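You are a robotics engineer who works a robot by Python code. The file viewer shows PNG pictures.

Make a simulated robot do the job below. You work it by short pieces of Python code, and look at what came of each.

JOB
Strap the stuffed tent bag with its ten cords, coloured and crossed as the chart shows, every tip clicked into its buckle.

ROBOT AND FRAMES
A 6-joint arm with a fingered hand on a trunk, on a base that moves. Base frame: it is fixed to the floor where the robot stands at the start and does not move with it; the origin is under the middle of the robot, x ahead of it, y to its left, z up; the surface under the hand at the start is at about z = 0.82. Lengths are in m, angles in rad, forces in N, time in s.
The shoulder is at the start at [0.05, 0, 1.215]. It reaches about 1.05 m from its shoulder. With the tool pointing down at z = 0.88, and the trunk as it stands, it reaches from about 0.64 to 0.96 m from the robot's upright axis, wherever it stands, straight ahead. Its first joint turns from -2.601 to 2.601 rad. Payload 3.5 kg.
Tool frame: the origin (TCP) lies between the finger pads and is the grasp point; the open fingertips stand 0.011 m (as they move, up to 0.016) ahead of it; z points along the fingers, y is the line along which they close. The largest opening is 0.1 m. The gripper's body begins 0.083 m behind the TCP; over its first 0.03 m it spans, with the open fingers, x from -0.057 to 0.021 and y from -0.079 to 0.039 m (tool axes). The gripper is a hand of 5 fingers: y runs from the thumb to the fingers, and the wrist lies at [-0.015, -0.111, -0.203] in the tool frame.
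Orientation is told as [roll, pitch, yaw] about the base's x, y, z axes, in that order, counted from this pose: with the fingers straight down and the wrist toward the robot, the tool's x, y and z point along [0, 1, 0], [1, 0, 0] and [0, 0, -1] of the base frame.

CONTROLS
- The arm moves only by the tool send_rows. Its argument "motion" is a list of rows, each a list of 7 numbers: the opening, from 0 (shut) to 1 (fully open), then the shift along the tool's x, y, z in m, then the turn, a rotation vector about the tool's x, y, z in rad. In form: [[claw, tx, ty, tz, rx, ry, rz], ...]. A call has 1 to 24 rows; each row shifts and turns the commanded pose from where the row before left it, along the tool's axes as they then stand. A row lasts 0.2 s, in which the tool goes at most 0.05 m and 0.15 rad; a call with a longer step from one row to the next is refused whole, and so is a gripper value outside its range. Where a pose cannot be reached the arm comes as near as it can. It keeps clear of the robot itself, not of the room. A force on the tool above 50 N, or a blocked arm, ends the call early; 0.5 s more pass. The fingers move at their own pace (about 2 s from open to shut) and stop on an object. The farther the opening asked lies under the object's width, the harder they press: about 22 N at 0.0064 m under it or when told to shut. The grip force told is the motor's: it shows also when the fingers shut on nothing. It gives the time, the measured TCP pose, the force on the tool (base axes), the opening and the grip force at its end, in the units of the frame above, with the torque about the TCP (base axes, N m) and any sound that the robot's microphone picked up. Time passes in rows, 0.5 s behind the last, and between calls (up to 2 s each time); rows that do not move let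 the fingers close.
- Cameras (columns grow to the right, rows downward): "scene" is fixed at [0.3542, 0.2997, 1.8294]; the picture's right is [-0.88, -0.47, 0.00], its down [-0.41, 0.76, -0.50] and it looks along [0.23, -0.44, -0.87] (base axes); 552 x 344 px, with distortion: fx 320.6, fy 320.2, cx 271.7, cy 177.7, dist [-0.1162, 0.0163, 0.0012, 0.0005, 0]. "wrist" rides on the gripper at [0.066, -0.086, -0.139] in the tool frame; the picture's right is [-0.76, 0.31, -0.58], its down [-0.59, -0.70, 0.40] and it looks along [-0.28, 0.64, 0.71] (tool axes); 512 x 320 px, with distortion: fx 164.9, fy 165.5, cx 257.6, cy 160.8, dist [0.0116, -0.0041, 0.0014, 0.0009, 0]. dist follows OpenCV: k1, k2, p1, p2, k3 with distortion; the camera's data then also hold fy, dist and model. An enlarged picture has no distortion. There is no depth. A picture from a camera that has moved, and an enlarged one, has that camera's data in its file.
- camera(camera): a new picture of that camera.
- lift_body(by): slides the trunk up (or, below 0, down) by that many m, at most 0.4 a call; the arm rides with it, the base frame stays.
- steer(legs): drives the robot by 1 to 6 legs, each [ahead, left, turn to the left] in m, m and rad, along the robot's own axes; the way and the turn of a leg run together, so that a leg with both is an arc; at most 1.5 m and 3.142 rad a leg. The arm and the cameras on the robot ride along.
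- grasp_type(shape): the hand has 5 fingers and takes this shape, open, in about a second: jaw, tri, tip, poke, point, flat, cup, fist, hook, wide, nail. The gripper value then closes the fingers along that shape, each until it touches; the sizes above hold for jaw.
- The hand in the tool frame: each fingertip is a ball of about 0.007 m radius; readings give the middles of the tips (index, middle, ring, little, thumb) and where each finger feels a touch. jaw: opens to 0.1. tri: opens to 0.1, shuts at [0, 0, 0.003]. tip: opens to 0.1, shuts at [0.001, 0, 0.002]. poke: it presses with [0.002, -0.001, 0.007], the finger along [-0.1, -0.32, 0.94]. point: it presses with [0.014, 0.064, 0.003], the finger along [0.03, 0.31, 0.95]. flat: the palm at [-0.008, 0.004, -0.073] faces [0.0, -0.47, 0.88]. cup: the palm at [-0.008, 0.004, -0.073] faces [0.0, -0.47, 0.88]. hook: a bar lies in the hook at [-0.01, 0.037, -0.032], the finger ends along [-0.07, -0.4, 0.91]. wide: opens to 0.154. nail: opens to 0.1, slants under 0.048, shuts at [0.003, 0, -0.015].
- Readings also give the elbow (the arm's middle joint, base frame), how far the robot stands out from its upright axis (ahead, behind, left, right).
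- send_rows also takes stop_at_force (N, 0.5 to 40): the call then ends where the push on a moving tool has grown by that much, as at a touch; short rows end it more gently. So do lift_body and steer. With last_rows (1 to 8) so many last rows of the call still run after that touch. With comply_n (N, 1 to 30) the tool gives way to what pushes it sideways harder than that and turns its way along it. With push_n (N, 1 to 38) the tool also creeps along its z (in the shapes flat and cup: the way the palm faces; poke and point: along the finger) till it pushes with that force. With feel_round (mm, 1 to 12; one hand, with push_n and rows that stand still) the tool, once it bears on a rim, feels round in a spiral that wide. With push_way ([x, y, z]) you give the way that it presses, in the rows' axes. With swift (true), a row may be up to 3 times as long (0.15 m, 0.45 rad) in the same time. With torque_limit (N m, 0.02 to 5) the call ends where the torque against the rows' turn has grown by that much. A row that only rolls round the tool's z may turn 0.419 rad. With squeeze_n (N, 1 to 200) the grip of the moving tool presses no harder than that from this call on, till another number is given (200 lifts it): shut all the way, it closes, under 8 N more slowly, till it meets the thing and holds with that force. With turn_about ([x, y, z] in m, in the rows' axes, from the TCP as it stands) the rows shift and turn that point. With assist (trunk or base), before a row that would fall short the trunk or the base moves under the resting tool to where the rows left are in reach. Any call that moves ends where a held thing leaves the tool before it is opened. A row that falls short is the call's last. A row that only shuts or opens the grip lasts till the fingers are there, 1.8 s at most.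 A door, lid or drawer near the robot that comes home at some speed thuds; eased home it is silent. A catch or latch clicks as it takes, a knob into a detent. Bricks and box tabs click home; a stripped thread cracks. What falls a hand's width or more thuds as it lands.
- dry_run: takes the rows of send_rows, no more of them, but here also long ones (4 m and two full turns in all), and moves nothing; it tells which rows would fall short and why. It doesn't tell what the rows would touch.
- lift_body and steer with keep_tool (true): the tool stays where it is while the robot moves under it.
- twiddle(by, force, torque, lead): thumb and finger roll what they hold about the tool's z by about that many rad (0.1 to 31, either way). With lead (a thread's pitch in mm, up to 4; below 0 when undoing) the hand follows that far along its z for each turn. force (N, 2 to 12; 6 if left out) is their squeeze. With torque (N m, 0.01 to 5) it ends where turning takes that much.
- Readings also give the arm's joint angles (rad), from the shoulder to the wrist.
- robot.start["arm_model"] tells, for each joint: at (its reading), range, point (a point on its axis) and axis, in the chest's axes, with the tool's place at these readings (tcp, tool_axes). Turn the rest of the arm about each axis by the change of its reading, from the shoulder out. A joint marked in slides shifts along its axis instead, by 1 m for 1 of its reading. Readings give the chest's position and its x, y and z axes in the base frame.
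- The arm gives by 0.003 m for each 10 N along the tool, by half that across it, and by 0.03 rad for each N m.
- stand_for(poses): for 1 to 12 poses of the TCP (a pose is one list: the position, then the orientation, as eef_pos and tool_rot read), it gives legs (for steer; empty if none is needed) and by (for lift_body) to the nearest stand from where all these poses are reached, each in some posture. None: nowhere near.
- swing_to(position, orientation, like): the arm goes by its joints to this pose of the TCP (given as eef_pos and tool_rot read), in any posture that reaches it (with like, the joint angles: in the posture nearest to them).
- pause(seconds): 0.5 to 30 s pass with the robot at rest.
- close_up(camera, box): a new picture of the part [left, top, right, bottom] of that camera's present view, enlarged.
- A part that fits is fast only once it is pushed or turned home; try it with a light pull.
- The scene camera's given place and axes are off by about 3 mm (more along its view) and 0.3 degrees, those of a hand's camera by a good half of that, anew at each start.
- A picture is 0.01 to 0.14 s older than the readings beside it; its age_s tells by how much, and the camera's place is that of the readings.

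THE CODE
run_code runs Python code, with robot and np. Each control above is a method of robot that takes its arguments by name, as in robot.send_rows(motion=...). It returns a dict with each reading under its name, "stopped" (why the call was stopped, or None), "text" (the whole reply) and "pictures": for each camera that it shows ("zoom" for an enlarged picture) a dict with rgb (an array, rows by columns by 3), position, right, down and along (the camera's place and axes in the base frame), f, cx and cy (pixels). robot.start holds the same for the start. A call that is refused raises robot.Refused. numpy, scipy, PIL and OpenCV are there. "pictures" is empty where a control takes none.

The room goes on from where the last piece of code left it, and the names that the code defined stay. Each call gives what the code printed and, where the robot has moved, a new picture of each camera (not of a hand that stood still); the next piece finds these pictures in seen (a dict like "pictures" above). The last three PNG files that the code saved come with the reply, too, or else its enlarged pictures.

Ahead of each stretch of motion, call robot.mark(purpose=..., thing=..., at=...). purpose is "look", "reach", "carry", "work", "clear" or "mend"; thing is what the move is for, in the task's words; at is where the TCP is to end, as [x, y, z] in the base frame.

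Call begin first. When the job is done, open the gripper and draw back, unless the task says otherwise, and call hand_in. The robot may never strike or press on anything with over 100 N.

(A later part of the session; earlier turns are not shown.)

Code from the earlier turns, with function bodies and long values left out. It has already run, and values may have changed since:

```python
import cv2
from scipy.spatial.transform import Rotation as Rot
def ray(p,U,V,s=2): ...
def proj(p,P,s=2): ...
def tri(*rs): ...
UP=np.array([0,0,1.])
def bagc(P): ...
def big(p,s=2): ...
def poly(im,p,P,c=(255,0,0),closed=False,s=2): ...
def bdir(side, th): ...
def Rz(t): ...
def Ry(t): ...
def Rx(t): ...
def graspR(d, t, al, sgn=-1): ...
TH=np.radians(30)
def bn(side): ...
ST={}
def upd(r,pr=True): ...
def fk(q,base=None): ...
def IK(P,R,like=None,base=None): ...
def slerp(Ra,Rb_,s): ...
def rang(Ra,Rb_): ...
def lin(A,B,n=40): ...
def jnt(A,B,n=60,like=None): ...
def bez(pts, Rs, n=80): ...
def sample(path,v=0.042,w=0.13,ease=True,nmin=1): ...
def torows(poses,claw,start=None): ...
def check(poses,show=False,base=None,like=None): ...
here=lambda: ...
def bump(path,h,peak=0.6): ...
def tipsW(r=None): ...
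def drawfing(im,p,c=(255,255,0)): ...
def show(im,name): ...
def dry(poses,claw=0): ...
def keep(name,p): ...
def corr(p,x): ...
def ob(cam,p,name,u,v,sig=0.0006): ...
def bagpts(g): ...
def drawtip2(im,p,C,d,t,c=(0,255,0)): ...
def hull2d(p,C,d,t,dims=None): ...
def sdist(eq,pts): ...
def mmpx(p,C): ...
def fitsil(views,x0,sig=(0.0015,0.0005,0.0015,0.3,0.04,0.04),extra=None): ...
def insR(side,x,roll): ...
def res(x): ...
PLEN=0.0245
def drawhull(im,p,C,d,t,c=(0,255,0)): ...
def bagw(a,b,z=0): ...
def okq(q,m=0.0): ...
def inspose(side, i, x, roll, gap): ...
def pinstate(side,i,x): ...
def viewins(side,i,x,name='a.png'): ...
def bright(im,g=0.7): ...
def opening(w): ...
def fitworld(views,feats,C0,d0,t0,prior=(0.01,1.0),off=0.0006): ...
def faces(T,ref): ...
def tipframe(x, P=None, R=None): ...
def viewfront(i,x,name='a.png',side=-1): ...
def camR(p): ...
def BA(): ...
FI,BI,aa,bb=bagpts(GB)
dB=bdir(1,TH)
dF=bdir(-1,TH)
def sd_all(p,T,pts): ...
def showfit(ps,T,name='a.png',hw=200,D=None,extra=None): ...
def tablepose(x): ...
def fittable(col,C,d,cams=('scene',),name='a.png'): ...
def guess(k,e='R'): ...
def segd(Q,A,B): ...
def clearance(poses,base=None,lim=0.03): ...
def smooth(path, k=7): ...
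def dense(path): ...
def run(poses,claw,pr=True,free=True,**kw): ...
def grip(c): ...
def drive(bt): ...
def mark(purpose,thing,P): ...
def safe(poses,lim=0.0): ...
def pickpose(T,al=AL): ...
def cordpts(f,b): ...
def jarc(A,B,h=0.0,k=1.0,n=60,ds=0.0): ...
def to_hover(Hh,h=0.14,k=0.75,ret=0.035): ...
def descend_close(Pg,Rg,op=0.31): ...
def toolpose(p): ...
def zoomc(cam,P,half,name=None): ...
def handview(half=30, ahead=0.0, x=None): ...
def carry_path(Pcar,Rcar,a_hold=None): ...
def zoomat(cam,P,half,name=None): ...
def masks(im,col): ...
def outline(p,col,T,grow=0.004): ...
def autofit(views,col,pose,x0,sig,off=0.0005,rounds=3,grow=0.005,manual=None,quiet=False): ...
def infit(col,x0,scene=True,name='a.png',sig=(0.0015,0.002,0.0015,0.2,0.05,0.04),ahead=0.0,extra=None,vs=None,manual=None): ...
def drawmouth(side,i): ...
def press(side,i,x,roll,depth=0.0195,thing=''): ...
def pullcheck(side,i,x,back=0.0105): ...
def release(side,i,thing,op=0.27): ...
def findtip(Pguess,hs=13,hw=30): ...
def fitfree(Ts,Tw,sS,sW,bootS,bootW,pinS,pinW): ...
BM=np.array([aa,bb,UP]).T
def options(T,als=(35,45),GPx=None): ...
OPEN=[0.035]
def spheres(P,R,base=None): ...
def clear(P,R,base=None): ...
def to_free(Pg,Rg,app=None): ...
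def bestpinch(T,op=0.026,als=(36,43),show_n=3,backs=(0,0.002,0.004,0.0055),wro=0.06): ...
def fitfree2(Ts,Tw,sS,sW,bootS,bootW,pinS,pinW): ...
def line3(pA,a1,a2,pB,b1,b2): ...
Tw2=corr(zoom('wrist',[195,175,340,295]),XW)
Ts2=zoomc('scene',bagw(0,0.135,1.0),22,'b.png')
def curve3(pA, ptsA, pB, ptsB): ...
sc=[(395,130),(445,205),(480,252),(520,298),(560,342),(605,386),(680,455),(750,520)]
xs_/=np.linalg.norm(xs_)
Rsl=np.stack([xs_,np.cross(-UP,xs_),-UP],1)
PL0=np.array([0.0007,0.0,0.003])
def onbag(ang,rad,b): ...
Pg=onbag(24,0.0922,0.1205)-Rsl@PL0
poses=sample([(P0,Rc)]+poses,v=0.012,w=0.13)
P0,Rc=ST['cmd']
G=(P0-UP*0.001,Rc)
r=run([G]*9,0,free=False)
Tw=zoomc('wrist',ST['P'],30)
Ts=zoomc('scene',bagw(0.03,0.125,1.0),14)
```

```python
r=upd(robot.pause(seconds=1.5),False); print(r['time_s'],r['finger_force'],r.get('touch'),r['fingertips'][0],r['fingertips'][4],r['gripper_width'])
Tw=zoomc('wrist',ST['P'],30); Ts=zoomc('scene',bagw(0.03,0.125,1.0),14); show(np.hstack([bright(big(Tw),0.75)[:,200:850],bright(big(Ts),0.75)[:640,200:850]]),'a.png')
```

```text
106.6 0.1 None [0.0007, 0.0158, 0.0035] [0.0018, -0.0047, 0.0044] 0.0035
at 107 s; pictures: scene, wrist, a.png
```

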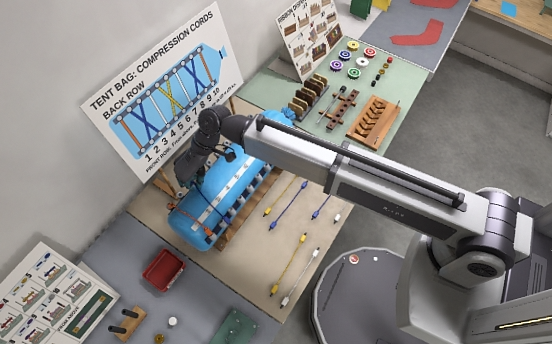

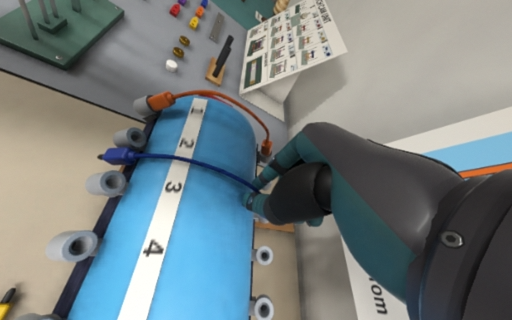

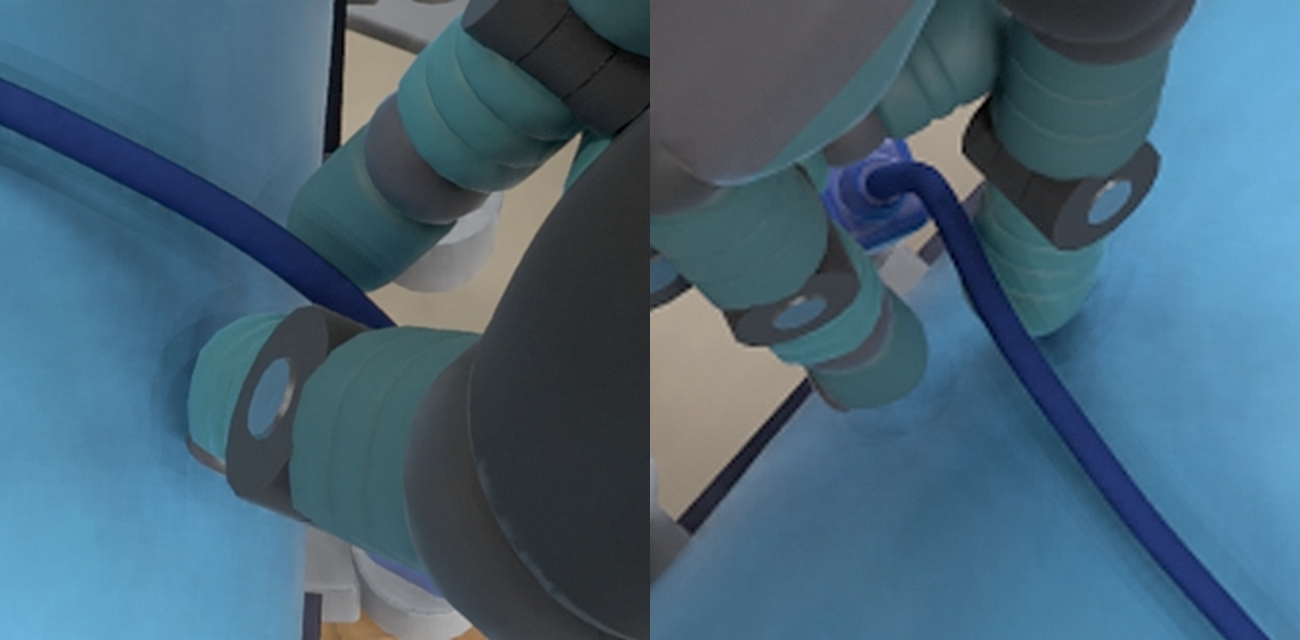

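```python
P0,Rc=ST['cmd']; nw=aa*np.sin(0.42)+UP*np.cos(0.42); G=(P0+nw*0.002,Rc)
r=run([G]*8,0,free=False); print(r.get('touch'),r['fingertips'][0],r['fingertips'][4],r['gripper_width'])
Tw=zoomc('wrist',ST['P'],30); Ts=zoomc('scene',bagw(0.03,0.125,1.0),14); show(np.hstack([bright(big(Tw),0.75)[:,200:850],bright(big(Ts),0.75)[:640,200:850]]),'a.png')
```

```text
t 108.7 P [0.0394 0.1203 1.0054] F [ 0.06 -0.07 -0.1 ] ff 21.0 q [ 0.194  0.588 -1.292 -1.187] err [-0.4  0.5 -1. ] 0.003 touch [] []
None [0.0021, 0.0053, 0.0006] [0.0009, -0.0071, 0.0026] 0.0
at 109 s; pictures: scene, wrist, a.png
```

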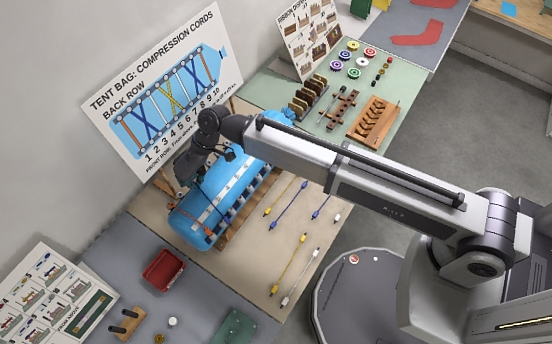

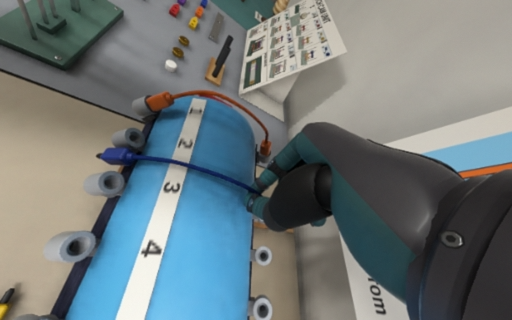

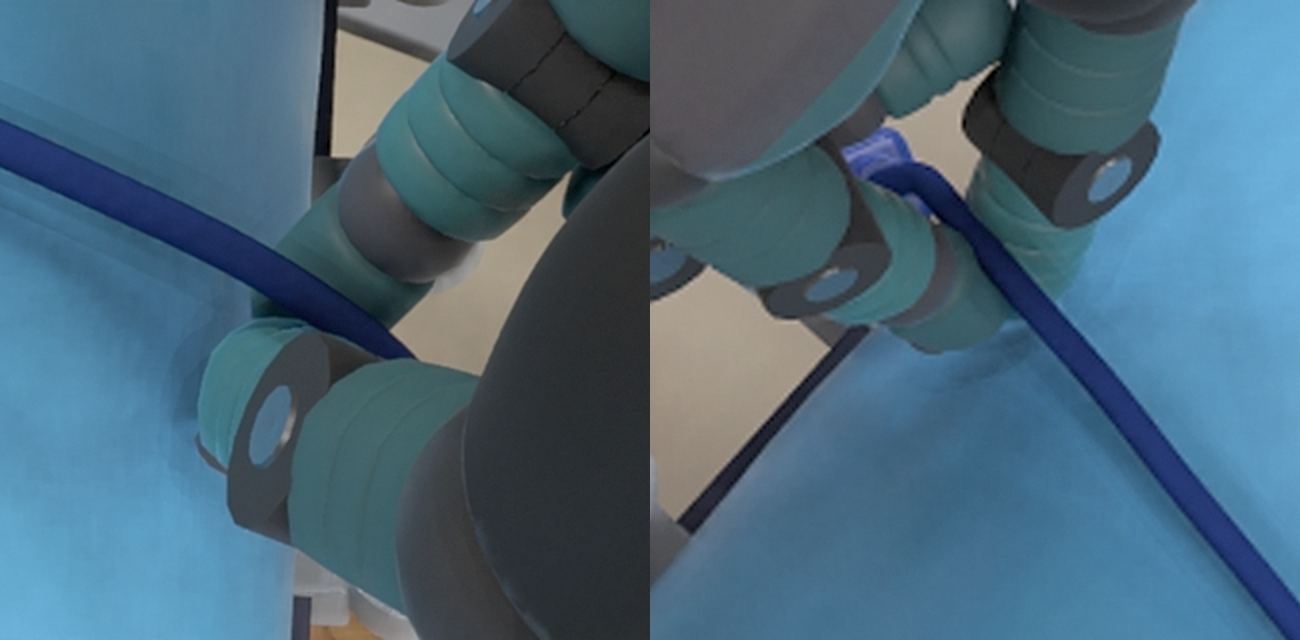

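```python
P0,Rc=ST['cmd']; P1=bagw(-0.014,0.149,1.039)
mark('mend','blue cord, lift the free tip over front buckle 2',P1)
poses=sample(bez([P0,bagw(0.03,0.124,1.022),bagw(0.012,0.135,1.037),P1],[(0,Rc)]),v=0.009)
r=run(poses,0); print(r.get('touch'))
Ts=zoomc('scene',bagw(-0.06,0.155,1.0),18); Tw=zoomc('wrist',bagw(-0.06,0.155,1.0),45)
for p,n in((Ts,'a.png'),(Tw,'b.png')):
    im=bright(big(p),0.8); drawmouth(-1,1)(im,p); show(im,n)
```

```text
t 111.5 P [-0.0129  0.1471  1.0371] F [ 4.  -2.3 -4.4] ff 21.8 q [ 0.147  0.565 -1.302 -1.11 ] err [ 1.  -2.  -1.9] 0.005 touch [] []
None
at 112 s; pictures: scene, wrist, a.png, b.png
```

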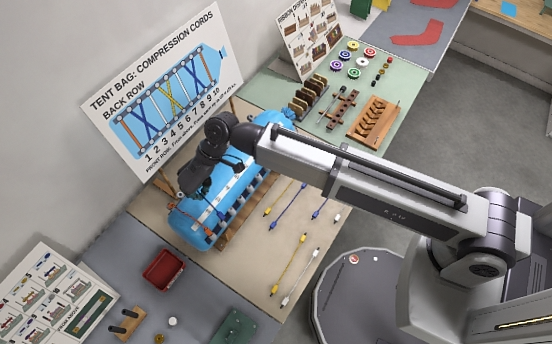

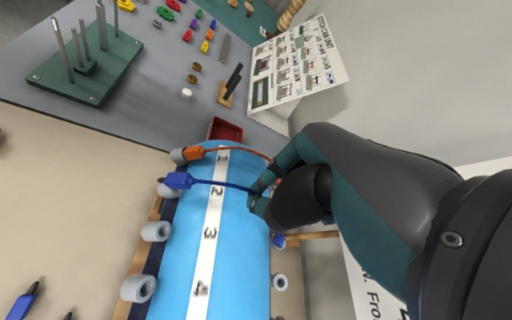

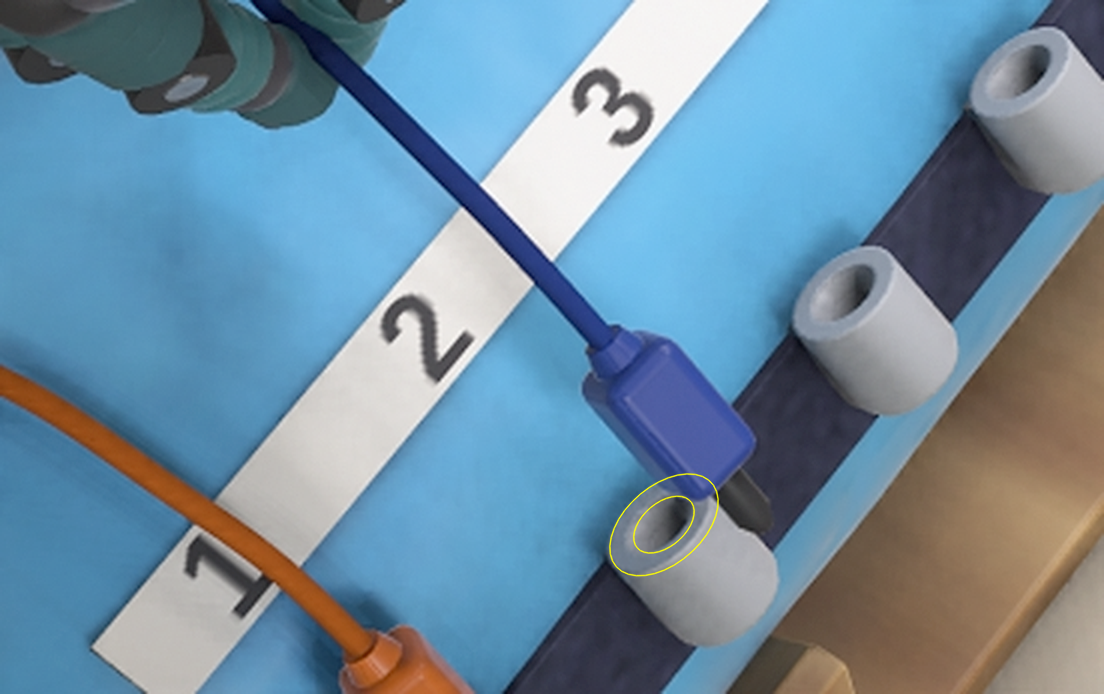

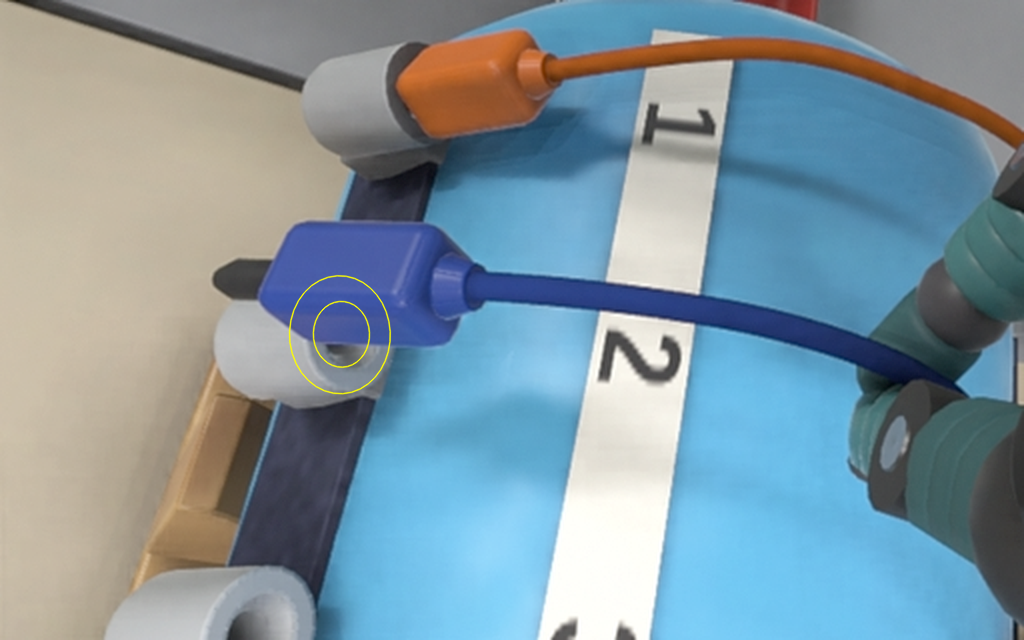

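```python
pe=tri(ray(Ts,765,524),ray(Tw,216,280)); bo=tri(ray(Ts,603,341),ray(Tw,478,285)); d=(pe[0]-bo[0]); print(bagc(pe[0]),pe[1],bagc(bo[0]),bo[1],np.linalg.norm(d),d@BM/np.linalg.norm(d)); print((pe[0]-FI[1])@BM*1000)
anc=BI[2]-dB*0.028; print(np.linalg.norm(ST['P']+UP*0.004-anc),np.linalg.norm(ST['P']+UP*0.004-bo[0]))
```

```text
[-0.0984  0.1577  0.9928] [0.0002, 0.0002] [-0.0703  0.1553  1.021 ] [0.0008, 0.0008] 0.039809607536639424 [-0.7055  0.0598 -0.7061]
[-20.1151  -3.3014  20.7478]
0.09480508879522424 0.061429986810661766
at 112 s; pictures: none, as the robot has not moved
```

```python
P0,Rc=ST['cmd']; P1=ST['P']+BM@np.array([0.016,0.003,-0.002])
r=run([(P0+(P1-P0)*s,Rc) for s in(0.15,0.45,0.75,0.93,1)],0)
def lookpin(side,i,hs=12,hw=32):
    M=(BI if side>0 else FI)[i]; Q=M-bdir(side,TH)*0.015
    Ts=zoomc('scene',Q,hs); Tw=zoomc('wrist',Q,hw); ims=[]
    for p,x0 in((Ts,200),(Tw,150)):
        im=bright(big(p),0.8); drawmouth(side,i)(im,p); ims.append(im[:640,x0:x0+700])
    show(np.hstack(ims),'a.png'); return Ts,Tw
def tri2(uS,uW):
    P,e=tri(ray(Ts,uS[0]+200,uS[1]),ray(Tw,uW[0]-550,uW[1])); return P,e
Ts,Tw=lookpin(-1,1)
```

```text
t 113.2 P [0.0023 0.1508 1.0362] F [-0.2  0.9  0.6] ff 22.6 q [ 0.162  0.567 -1.3   -1.115] err [-0.8  0.7  1.1] 0.004 touch [] []
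at 114 s; pictures: scene, wrist, a.png
```

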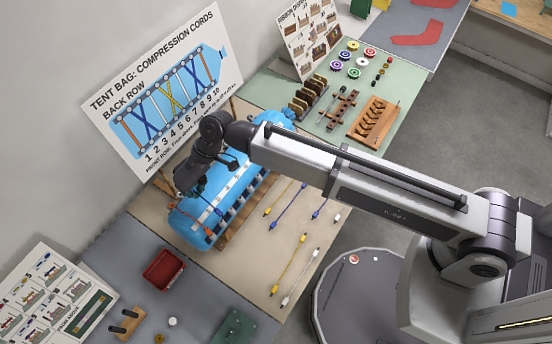

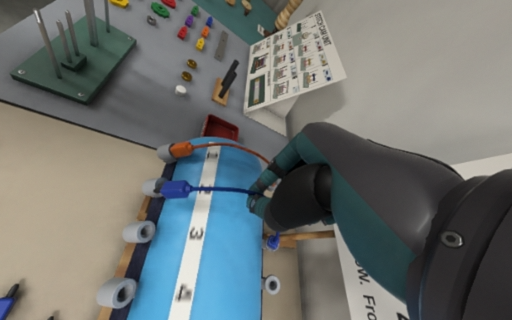

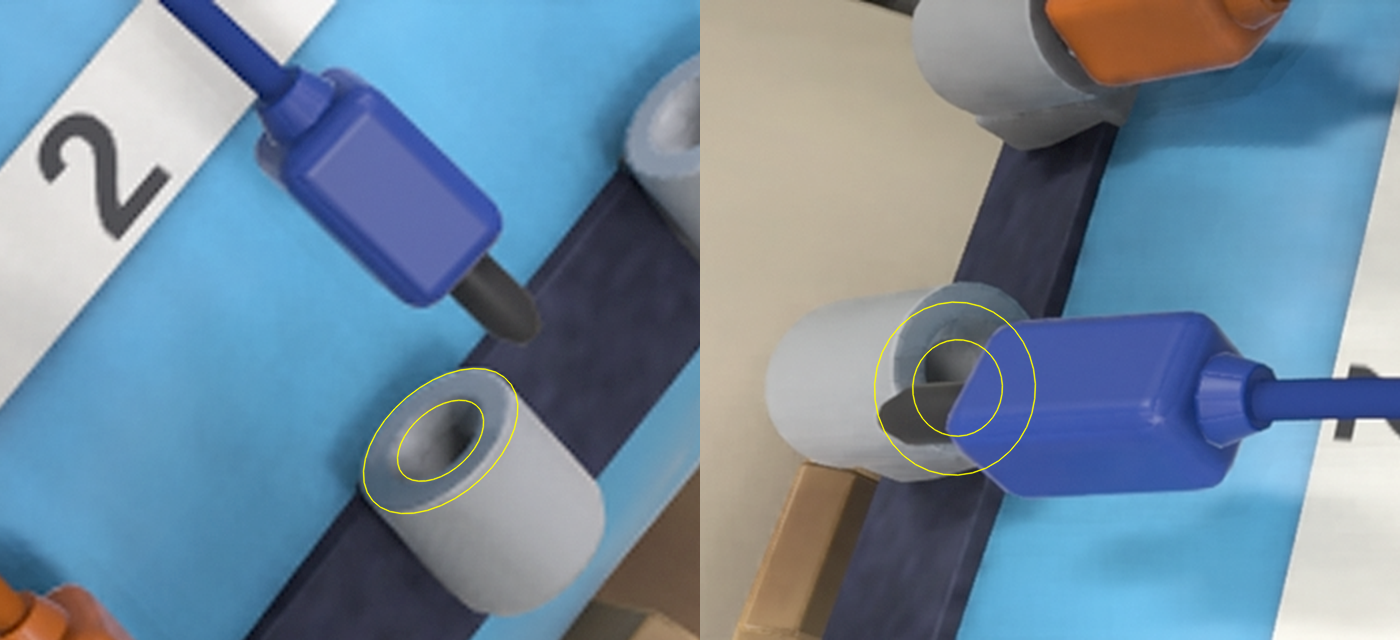

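```python
pe=tri2((530,333),(882,418)); mo=tri2((441,442),(966,366)); bo=tri2((281,86),(1262,399)); d=pe[0]-bo[0]
print(pe[1],mo[1],bo[1],'pin-mouth',(pe[0]-mo[0])@BM*1000,'mouth err',(mo[0]-FI[1])@BM*1000,d@BM/np.linalg.norm(d))
```

```text
[0.0004, 0.0004] [0.0007, 0.0007] [0.0007, 0.0007] pin-mouth [ -5.9085 -11.4574  14.771 ] mouth err [-0.7081  1.1502  3.0367] [-0.6851 -0.0056 -0.7284]
at 114 s; pictures: none, as the robot has not moved
```

```python
P0,Rc=ST['cmd']; P1=P0+BM@np.array([0.005,0.0085,-0.007])
r=run([(P0+(P1-P0)*s,Rc) for s in(0.15,0.45,0.75,0.93,1)],0)
Ts,Tw=lookpin(-1,1)
```

```text
t 114.8 P [0.0064 0.1597 1.0276] F [0.1 0.8 0. ] ff 21.9 q [ 0.169  0.567 -1.283 -1.112] err [-1.3  1.  -0.9] 0.002 touch [] []
at 115 s; pictures: scene, wrist, a.png
```

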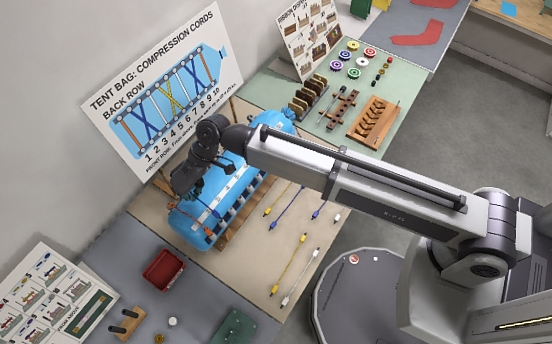

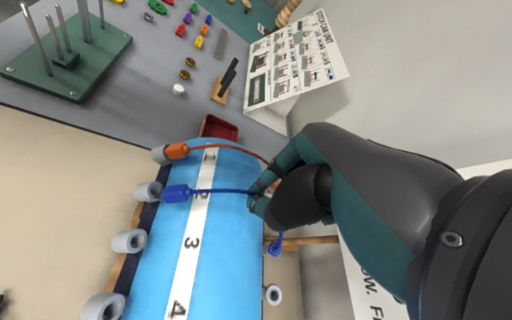

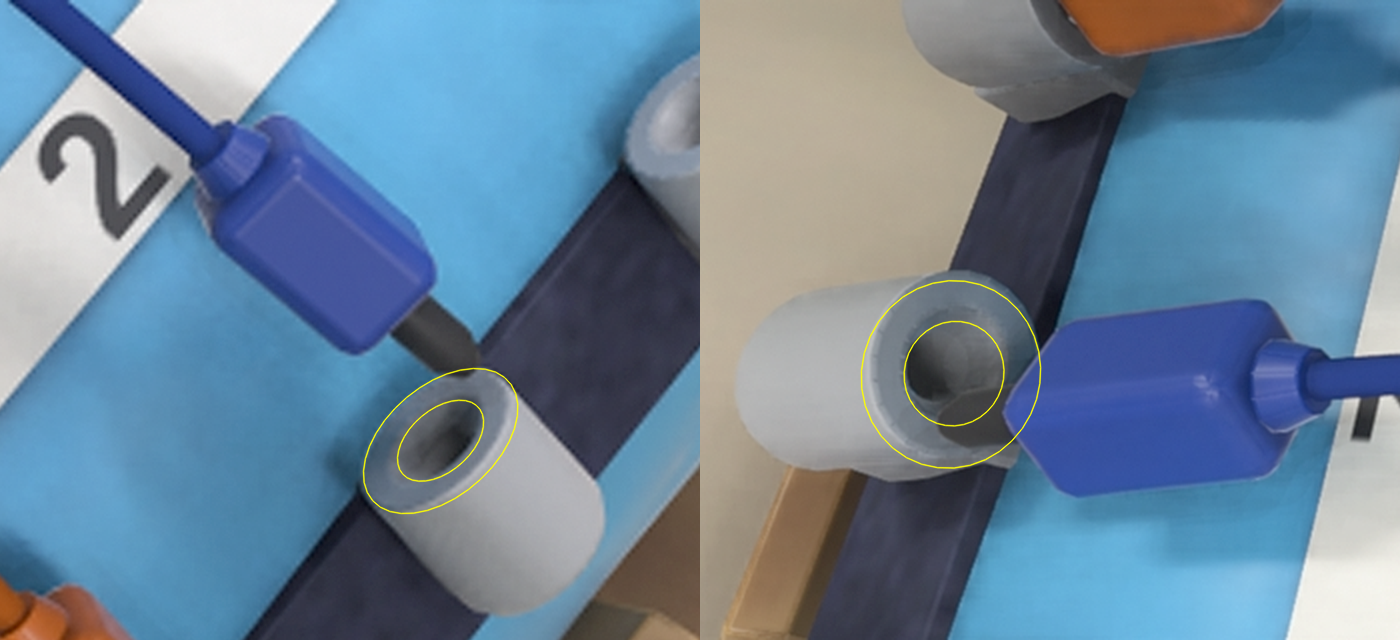

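```python
pe=tri2((472,366),(941,424)); mo=tri2((441,442),(956,356)); bo=tri2((212,143),(1316,379)); d=pe[0]-bo[0]
print(pe[1],mo[1],bo[1],'pin-mouth',(pe[0]-mo[0])@BM*1000,'mouth err',(mo[0]-FI[1])@BM*1000,d@BM/np.linalg.norm(d))
```

```text
[0.0001, 0.0001] [0.0003, 0.0003] [0.0, 0.0] pin-mouth [ 0.9074 -7.8302  4.0624] mouth err [-0.7734  0.8327  2.2951] [-0.6713 -0.0699 -0.7379]
at 115 s; pictures: none, as the robot has not moved
```

```python
P0,Rc=ST['cmd']; P1=P0+BM@np.array([-0.001,0.004,0.0005]); R1=Rz(np.radians(-4.5))@Rc
r=run([(P0+(P1-P0)*s,slerp(Rc,R1,s)) for s in(0.2,0.6,0.9,1)],0)
Ts,Tw=lookpin(-1,1)
```

```text
t 116.3 P [0.0051 0.163  1.0278] F [ 0.  -0.3 -0.1] ff 21.7 q [ 0.161  0.539 -1.239 -1.033] err [-1.2 -0.1 -0.9] 0.006 touch [] []
at 116 s; pictures: scene, wrist, a.png
```

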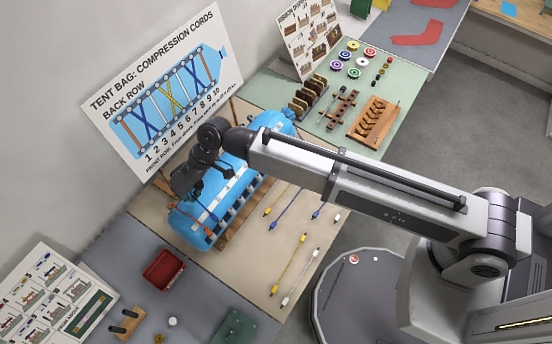

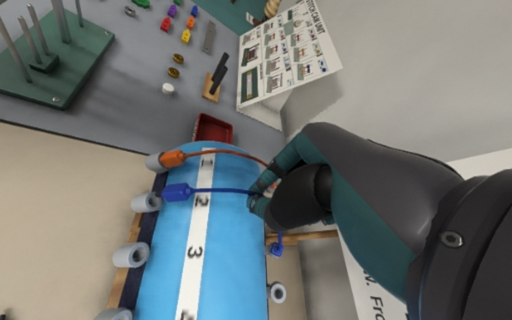

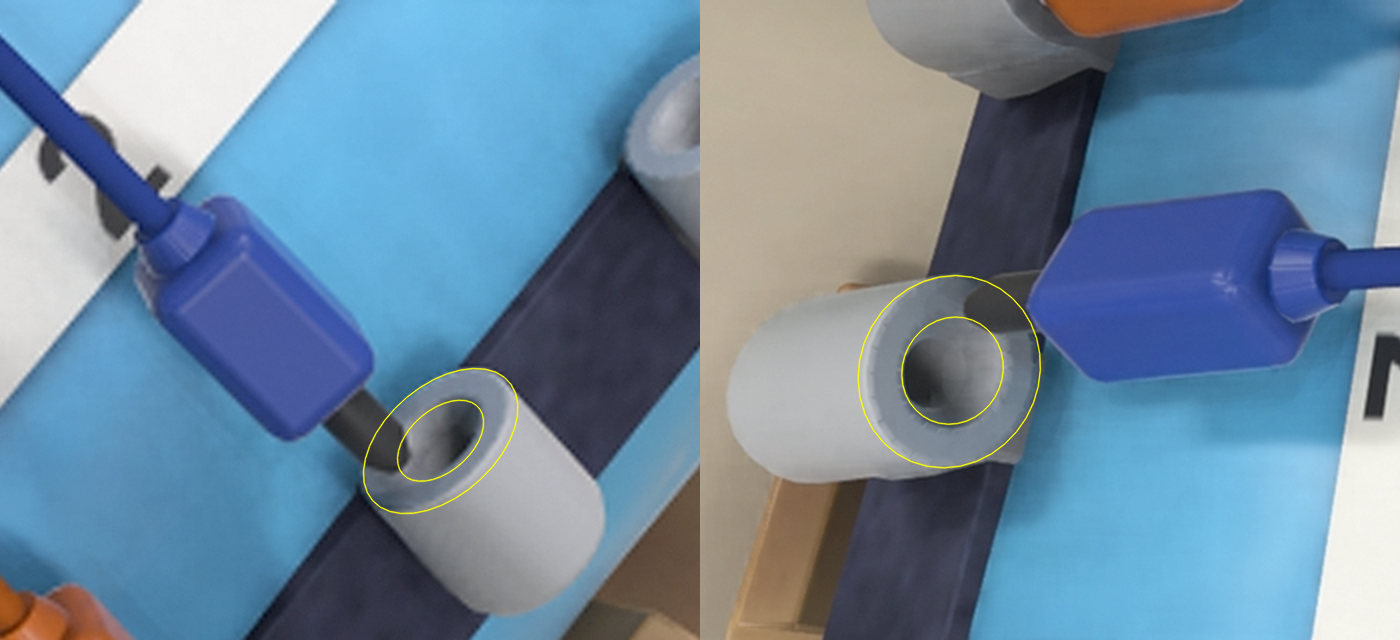

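```python
pe=tri2((403,461),(968,307)); mo=tri2((441,442),(953,370)); e=(pe[0]-mo[0])@BM; print(e*1000)
P0,Rc=ST['cmd']; R1=Rz(e[1]/0.135)@Rc
P1=P0+BM@np.array([-e[0]+0.0005,0,0.0]); P2=P1+BM@np.array([-0.004,0,-e[2]-0.004]); P3=P2+BM@np.array([-0.004,0,-0.005])
r=run([(P0+(P1-P0)*0.5,slerp(Rc,R1,0.5)),(P1,R1),(P1,R1),(P1+(P2-P1)*0.35,R1),(P1+(P2-P1)*0.7,R1),(P2,R1),((P2+P3)/2,R1),(P3,R1)],0)
Ts,Tw=lookpin(-1,1)
```

```text
[-0.2586  5.173   5.5586]
t 118.2 P [-0.0013  0.1628  1.0136] F [ 0.6 -0.2  0. ] ff 22.1 q [ 0.157  0.557 -1.236 -1.075] err [ 0.1 -0.4 -0.2] 0.005 touch [] []
at 118 s; pictures: scene, wrist, a.png
```

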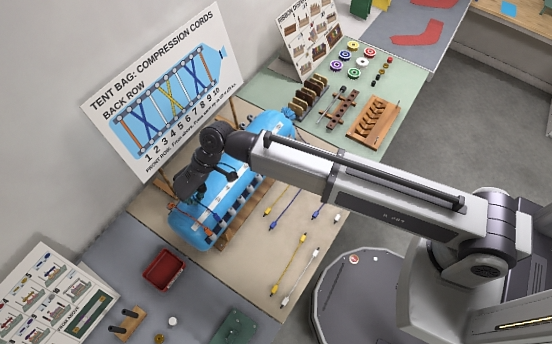

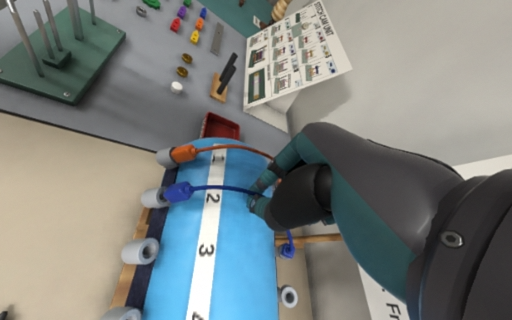

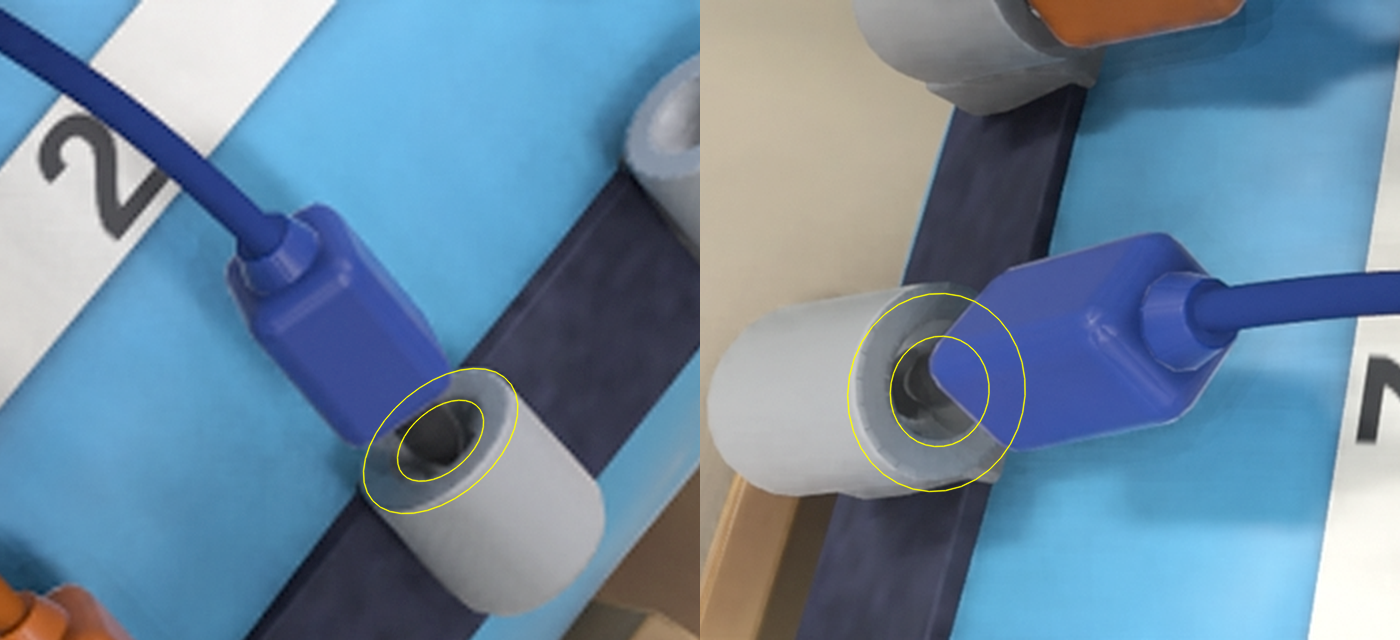

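```python
P0,Rc=ST['cmd']; P1=bagw(-0.006,0.146,1.02)
r=run([(P0+(P1-P0)*s,Rc) for s in(0.2,0.55,0.88,1)]+[(P1,Rc)],[0,0,0,0,0.28])
Ts,Tw=lookpin(-1,1)
```

```text
t 120.1 P [-0.0064  0.1475  1.0196] F [-0.6  0.4  0.4] ff 0.1 q [ 0.15   0.564 -1.262 -1.098] err [-0.2  1.5 -0.4] 0.006 touch [] []
at 120 s; pictures: scene, wrist, a.png
```

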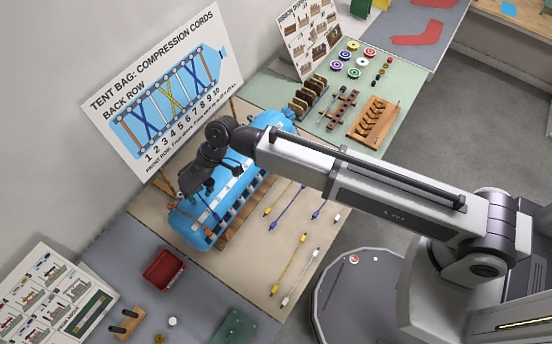

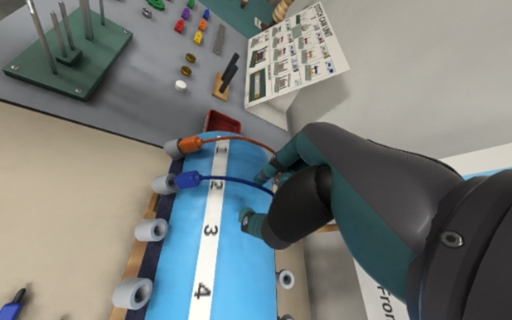

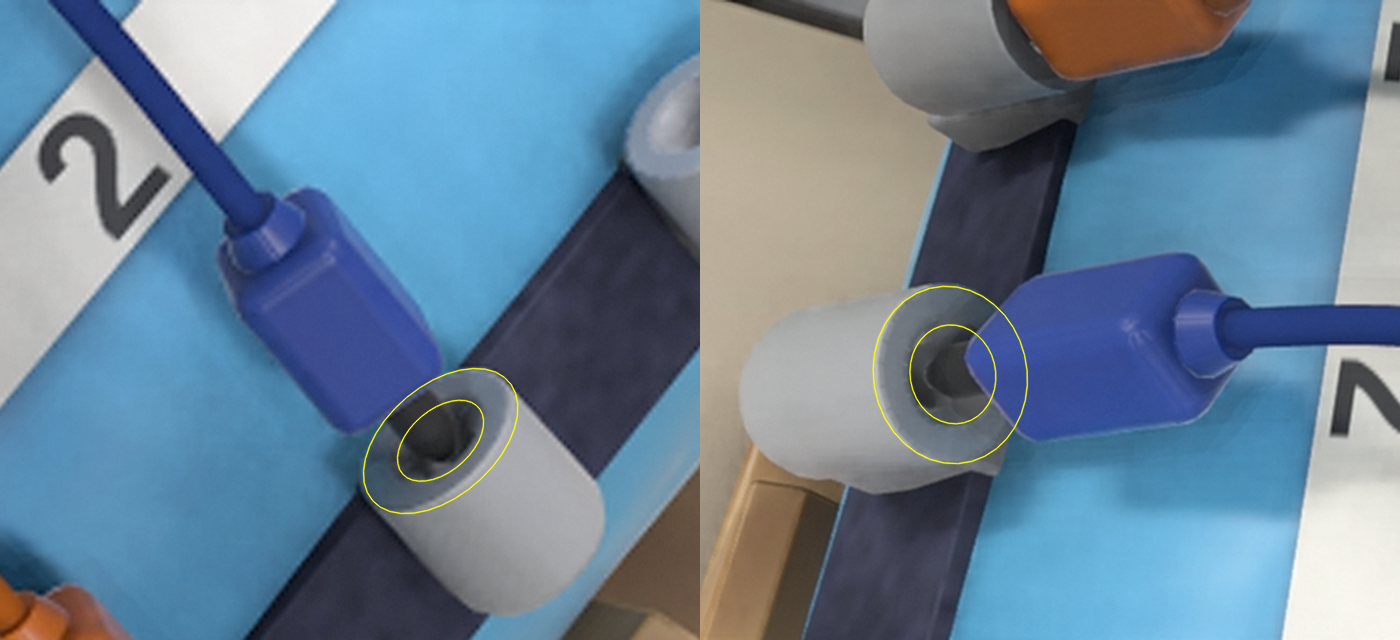

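```python
def worldpose(C0,d0,t0):
    t0=t0-d0*(t0@d0); t0=t0/np.linalg.norm(t0)
    def pose(x): Q=Rot.from_rotvec(x[3:6]).as_matrix(); return C0+x[:3],Q@d0,Q@t0
    return pose
def fitstand(col,Ts,Tw,C0,d0,t0s,manual=None):
    best=None
    for t0 in t0s:
        pose=worldpose(C0,d0,t0); x=autofit([Ts,Tw],col,pose,np.zeros(6),[0.004]*3+[0.4]*3,off=0.0006,manual=manual,quiet=True,rounds=2); T=pose(x)
        sc=0
        for k,(p,(pts,hd)) in enumerate(zip([Ts,Tw],ST['D'])):
            m=mmpx(p,T[0]); s1,s2=sd_all(p,T,pts+ST['off'][2*k:2*k+2]/m); sc+=np.mean(np.minimum(np.abs(np.minimum(s1,s2))*m,0.001))*500
        if best is None or sc<best[0]: best=(sc,T,ST['D'],ST['off'].copy())
    sc,T,D,off=best; print('res mm',round(sc,2),'C',bagc(T[0]),'d',T[1]@BM,'t',T[2]@BM,'off',(off*1000).round(1)); showfit([Ts,Tw],T,hw=220,D=D); return T
bo=tri2((250,213),(1235,322))[0]; d0=FI[1]+dF*0.004-bo; d0/=np.linalg.norm(d0)
T=fitstand('blue',Ts,Tw,bo+d0*0.016,d0,[Rot.from_rotvec(d0*np.radians(a)).as_matrix()@bn(-1) for a in(0,30,-30)])
e=T[0]+T[1]*PLEN-FI[1]; print('pin',np.array([e@dF,e@bn(-1),e@bb])*1000)
options(T,als=(35,))
```

```text
res mm 0.19 C [-0.0667  0.1606  0.9904] d [-0.5443  0.0416 -0.8378] t [-0.7598  0.3988  0.5135] off [0.2 0.3 0.5 0.1]
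pin [2.8369 0.4378 0.6201]
top [-0.76  0.4   0.51] tilt 27.0 35 q [ 0.05  0.16 -0.98 -1.07] True {'bag': (5, 'itip'), 'blocks': (6, 'imid'), 'cords': (6, 'imid')}
top [-0.36 -0.92  0.19] tilt 68.0 35 q [ 0.22  1.26 -1.96 -2.52] True {'bag': (-15, 'cam')}
at 120 s; pictures: a.png
```

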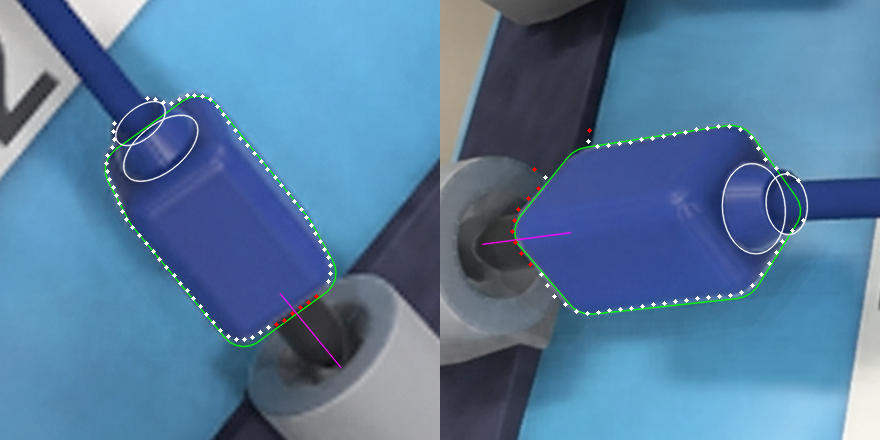

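```python
def standpinch(T,ro=None,al=35,back=0.0005,gy=0.0005):
    C,d,t=T; tt=faces(T,bn(-1)); roll=np.arctan2(tt@bb,tt@bn(-1))
    if ro is None: ro=-np.clip(roll-np.clip(roll,np.radians(-8),np.radians(17)),-0.17,0.17)
    t2=Rot.from_rotvec(d*ro).as_matrix()@tt; R=graspR(d,t2,np.radians(al),+1)
    print('roll',np.degrees(roll).round(),'pinch off by',np.degrees(ro).round())
    return C-d*back-R@np.array([0.0008,gy,0.0027]),R
Pg,Rg=standpinch(T); OPEN[0]=0.028; P0,Rc=ST['cmd']; zt=Rg[:,2]
path=bez([P0,P0+UP*0.02-aa*0.02,Pg-zt*0.045,Pg-zt*0.018],[(0.1,Rc),(0.9,Rg)])
poses=sample(path,v=0.02,ease=False)+[(Pg-zt*s,Rg) for s in(0.008,0.002,0)]
mark('reach','second tip of the blue cord at front buckle 2',Pg)
if safe(poses,-0.001):
    r=run(poses,0.28); Hw=zoomc('wrist',T[0],28); showfit([Hw],T,hw=280); print(ST['R'].T@(T[0]-ST['P']))
```

```text
roll 24.0 pinch off by -7.0
n 8 bad [] min [ 1.541  0.042  0.294 -1.245 -1.235] max [ 1.614  0.128  0.531 -0.977 -1.106] maxstep 0.08
clear {'bag': (6, 'itip', 7), 'buckle': (18, 'ttip', 7), 'blocks': (8, 'imid', 7), 'cords': (7, 'imid', 7)}
t 122.1 P [-0.0662  0.1589  0.9938] F [0.8 0.5 0.3] ff 0.1 q [ 0.049  0.309 -0.974 -1.239] err [ 0.5 -1.6  0.2] 0.003 touch [] []
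[0.0016 0.001  0.0028]
at 122 s; pictures: scene, wrist, a.png
```

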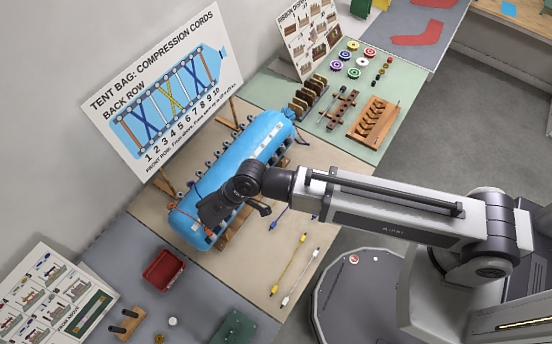

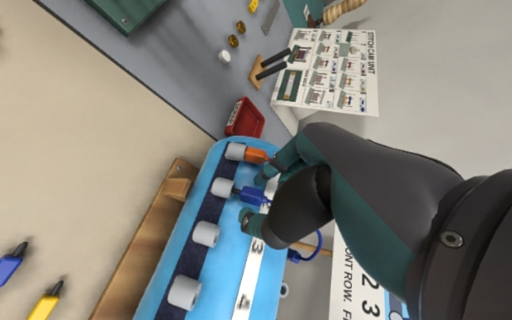

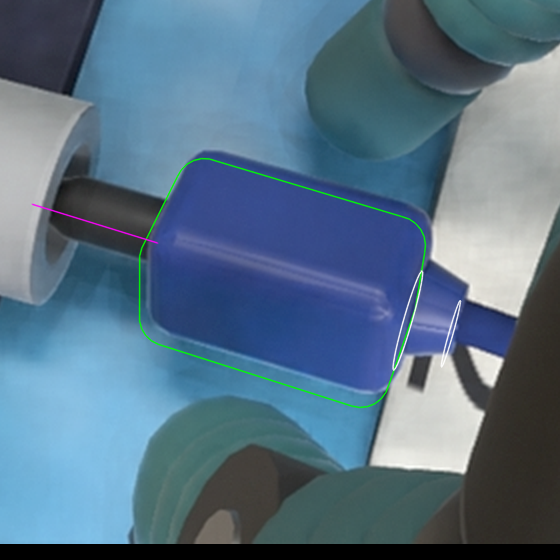

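```python
def toolx(T):
    C,d,t=T; R=ST['R']; c=R.T@(C-ST['P']); dt=R.T@d; al=np.arctan2(dt[2],-dt[0]); x=np.r_[c,al,0,0]
    _,d0,t0=tipframe(x,np.zeros(3),np.eye(3)); tt=R.T@faces(T,R@t0); x[4]=np.cross(d0,dt)@t0; x[5]=np.cross(t0,tt)@d0; return x
def closegrip(n=4):
    r=run([ST['cmd']]*n,0,free=False); t=r.get('touch'); print('touch',t and (t[0],t[4])); return r
r=closegrip()
x0=toolx(T); print(x0)
xh=infit('blue',x0,scene=False,sig=(0.001,0.002,0.001,0.06,0.06,0.12),ahead=0.005,extra=drawmouth(-1,1)); print(pinstate(-1,1,xh))
```

```text
t 124.2 P [-0.0662  0.1591  0.9939] F [-0.1  -0.08  0.05] ff 21.5 q [ 0.049  0.309 -0.974 -1.237] err [ 0.3 -0.8  0.2] 0.002 touch [True, False, False, False, True] []
touch ([0.0024, 0.0083, 0.003], [0.0, -0.0055, 0.0027])
[0.0021 0.0017 0.0027 2.5319 0.0025 0.1158]
fit rms 0.96 pts [(63, 40)] off [-0. -0.]
in hand [1.4 2.1 2.8] [144.3   3.3   4.8] pin [21.2  0.7 17. ]
[ 2.2671 -0.0862 -0.5467]
at 124 s; pictures: scene, wrist, a.png
```

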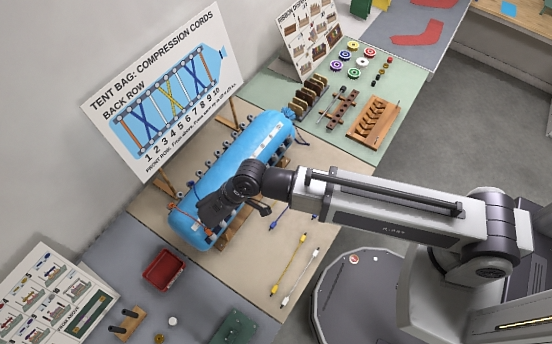

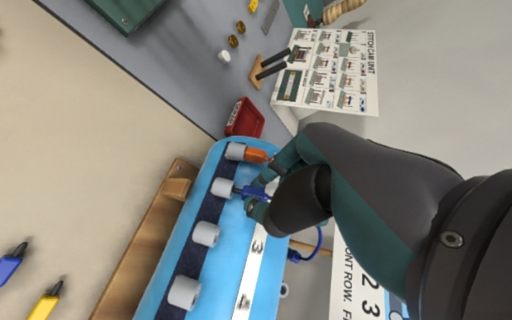

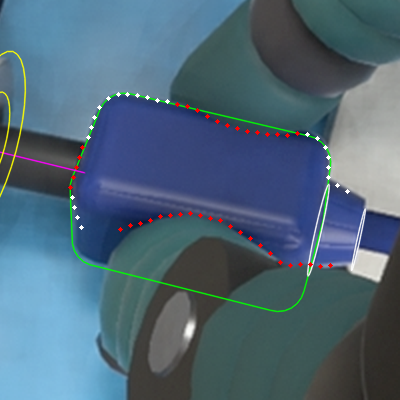

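```python
def press(side,i,x,roll,depth=0.0195,thing=''):
    d=bdir(side,TH); g0=-pinstate(side,i,x)[0]/1000
    mark('work','press %s tip into %s buckle %d'%(thing,'back' if side>0 else 'front',i+1),inspose(side,i,x,roll,-0.0125)[0])
    gs=[g for g in(0.0055,0.003,0.0,-0.0035,-0.007,-0.0105,-0.014,-0.017) if g<g0-0.0005]+[-depth]*3
    poses=[inspose(side,i,x,roll,g) for g in gs]
    if rang(ST['cmd'][1],poses[0][1])>0.1: poses=[((ST['cmd'][0]+poses[0][0])/2,slerp(ST['cmd'][1],poses[0][1],0.5))]+poses
    r=run(poses,0,free=False,stop_at_force=26)
    print('pin',pinstate(side,i,x).round(1),'F',(np.array(r.get('mean force',r['ft_force']))@np.array([d,bn(side),bb]).T).round(1)); return r
def curroll(side,x):
    t=tipframe(x)[2]; d=bdir(side,TH); return np.arctan2(np.cross(bn(side),t)@d,t@bn(side))
ro=curroll(-1,xh); print(np.degrees(ro))
r=press(-1,1,xh,min(ro,np.radians(20)),thing='blue')
if r.get('heard')=='snap': f=pullcheck(-1,1,xh,0.011)
Hw=viewfront(1,xh)
```

```text
21.72820183315728
t 126.0 P [-0.0743  0.1602  0.9852] F [ 6.45  1.08 11.43] ff 21.8 q [ 0.028  0.356 -0.881 -1.297] err [1.9 0.9 5.5] 0.008 touch [True, False, False, False, True] ['heard: snap']
pin [13.8  1.   1.2] F [-13.1   0.2   1.7]
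pull: pin [10.8  0.8 -1.4] F [ 1.8  3.3 -2.4] None
at 127 s; pictures: scene, wrist, a.png
```

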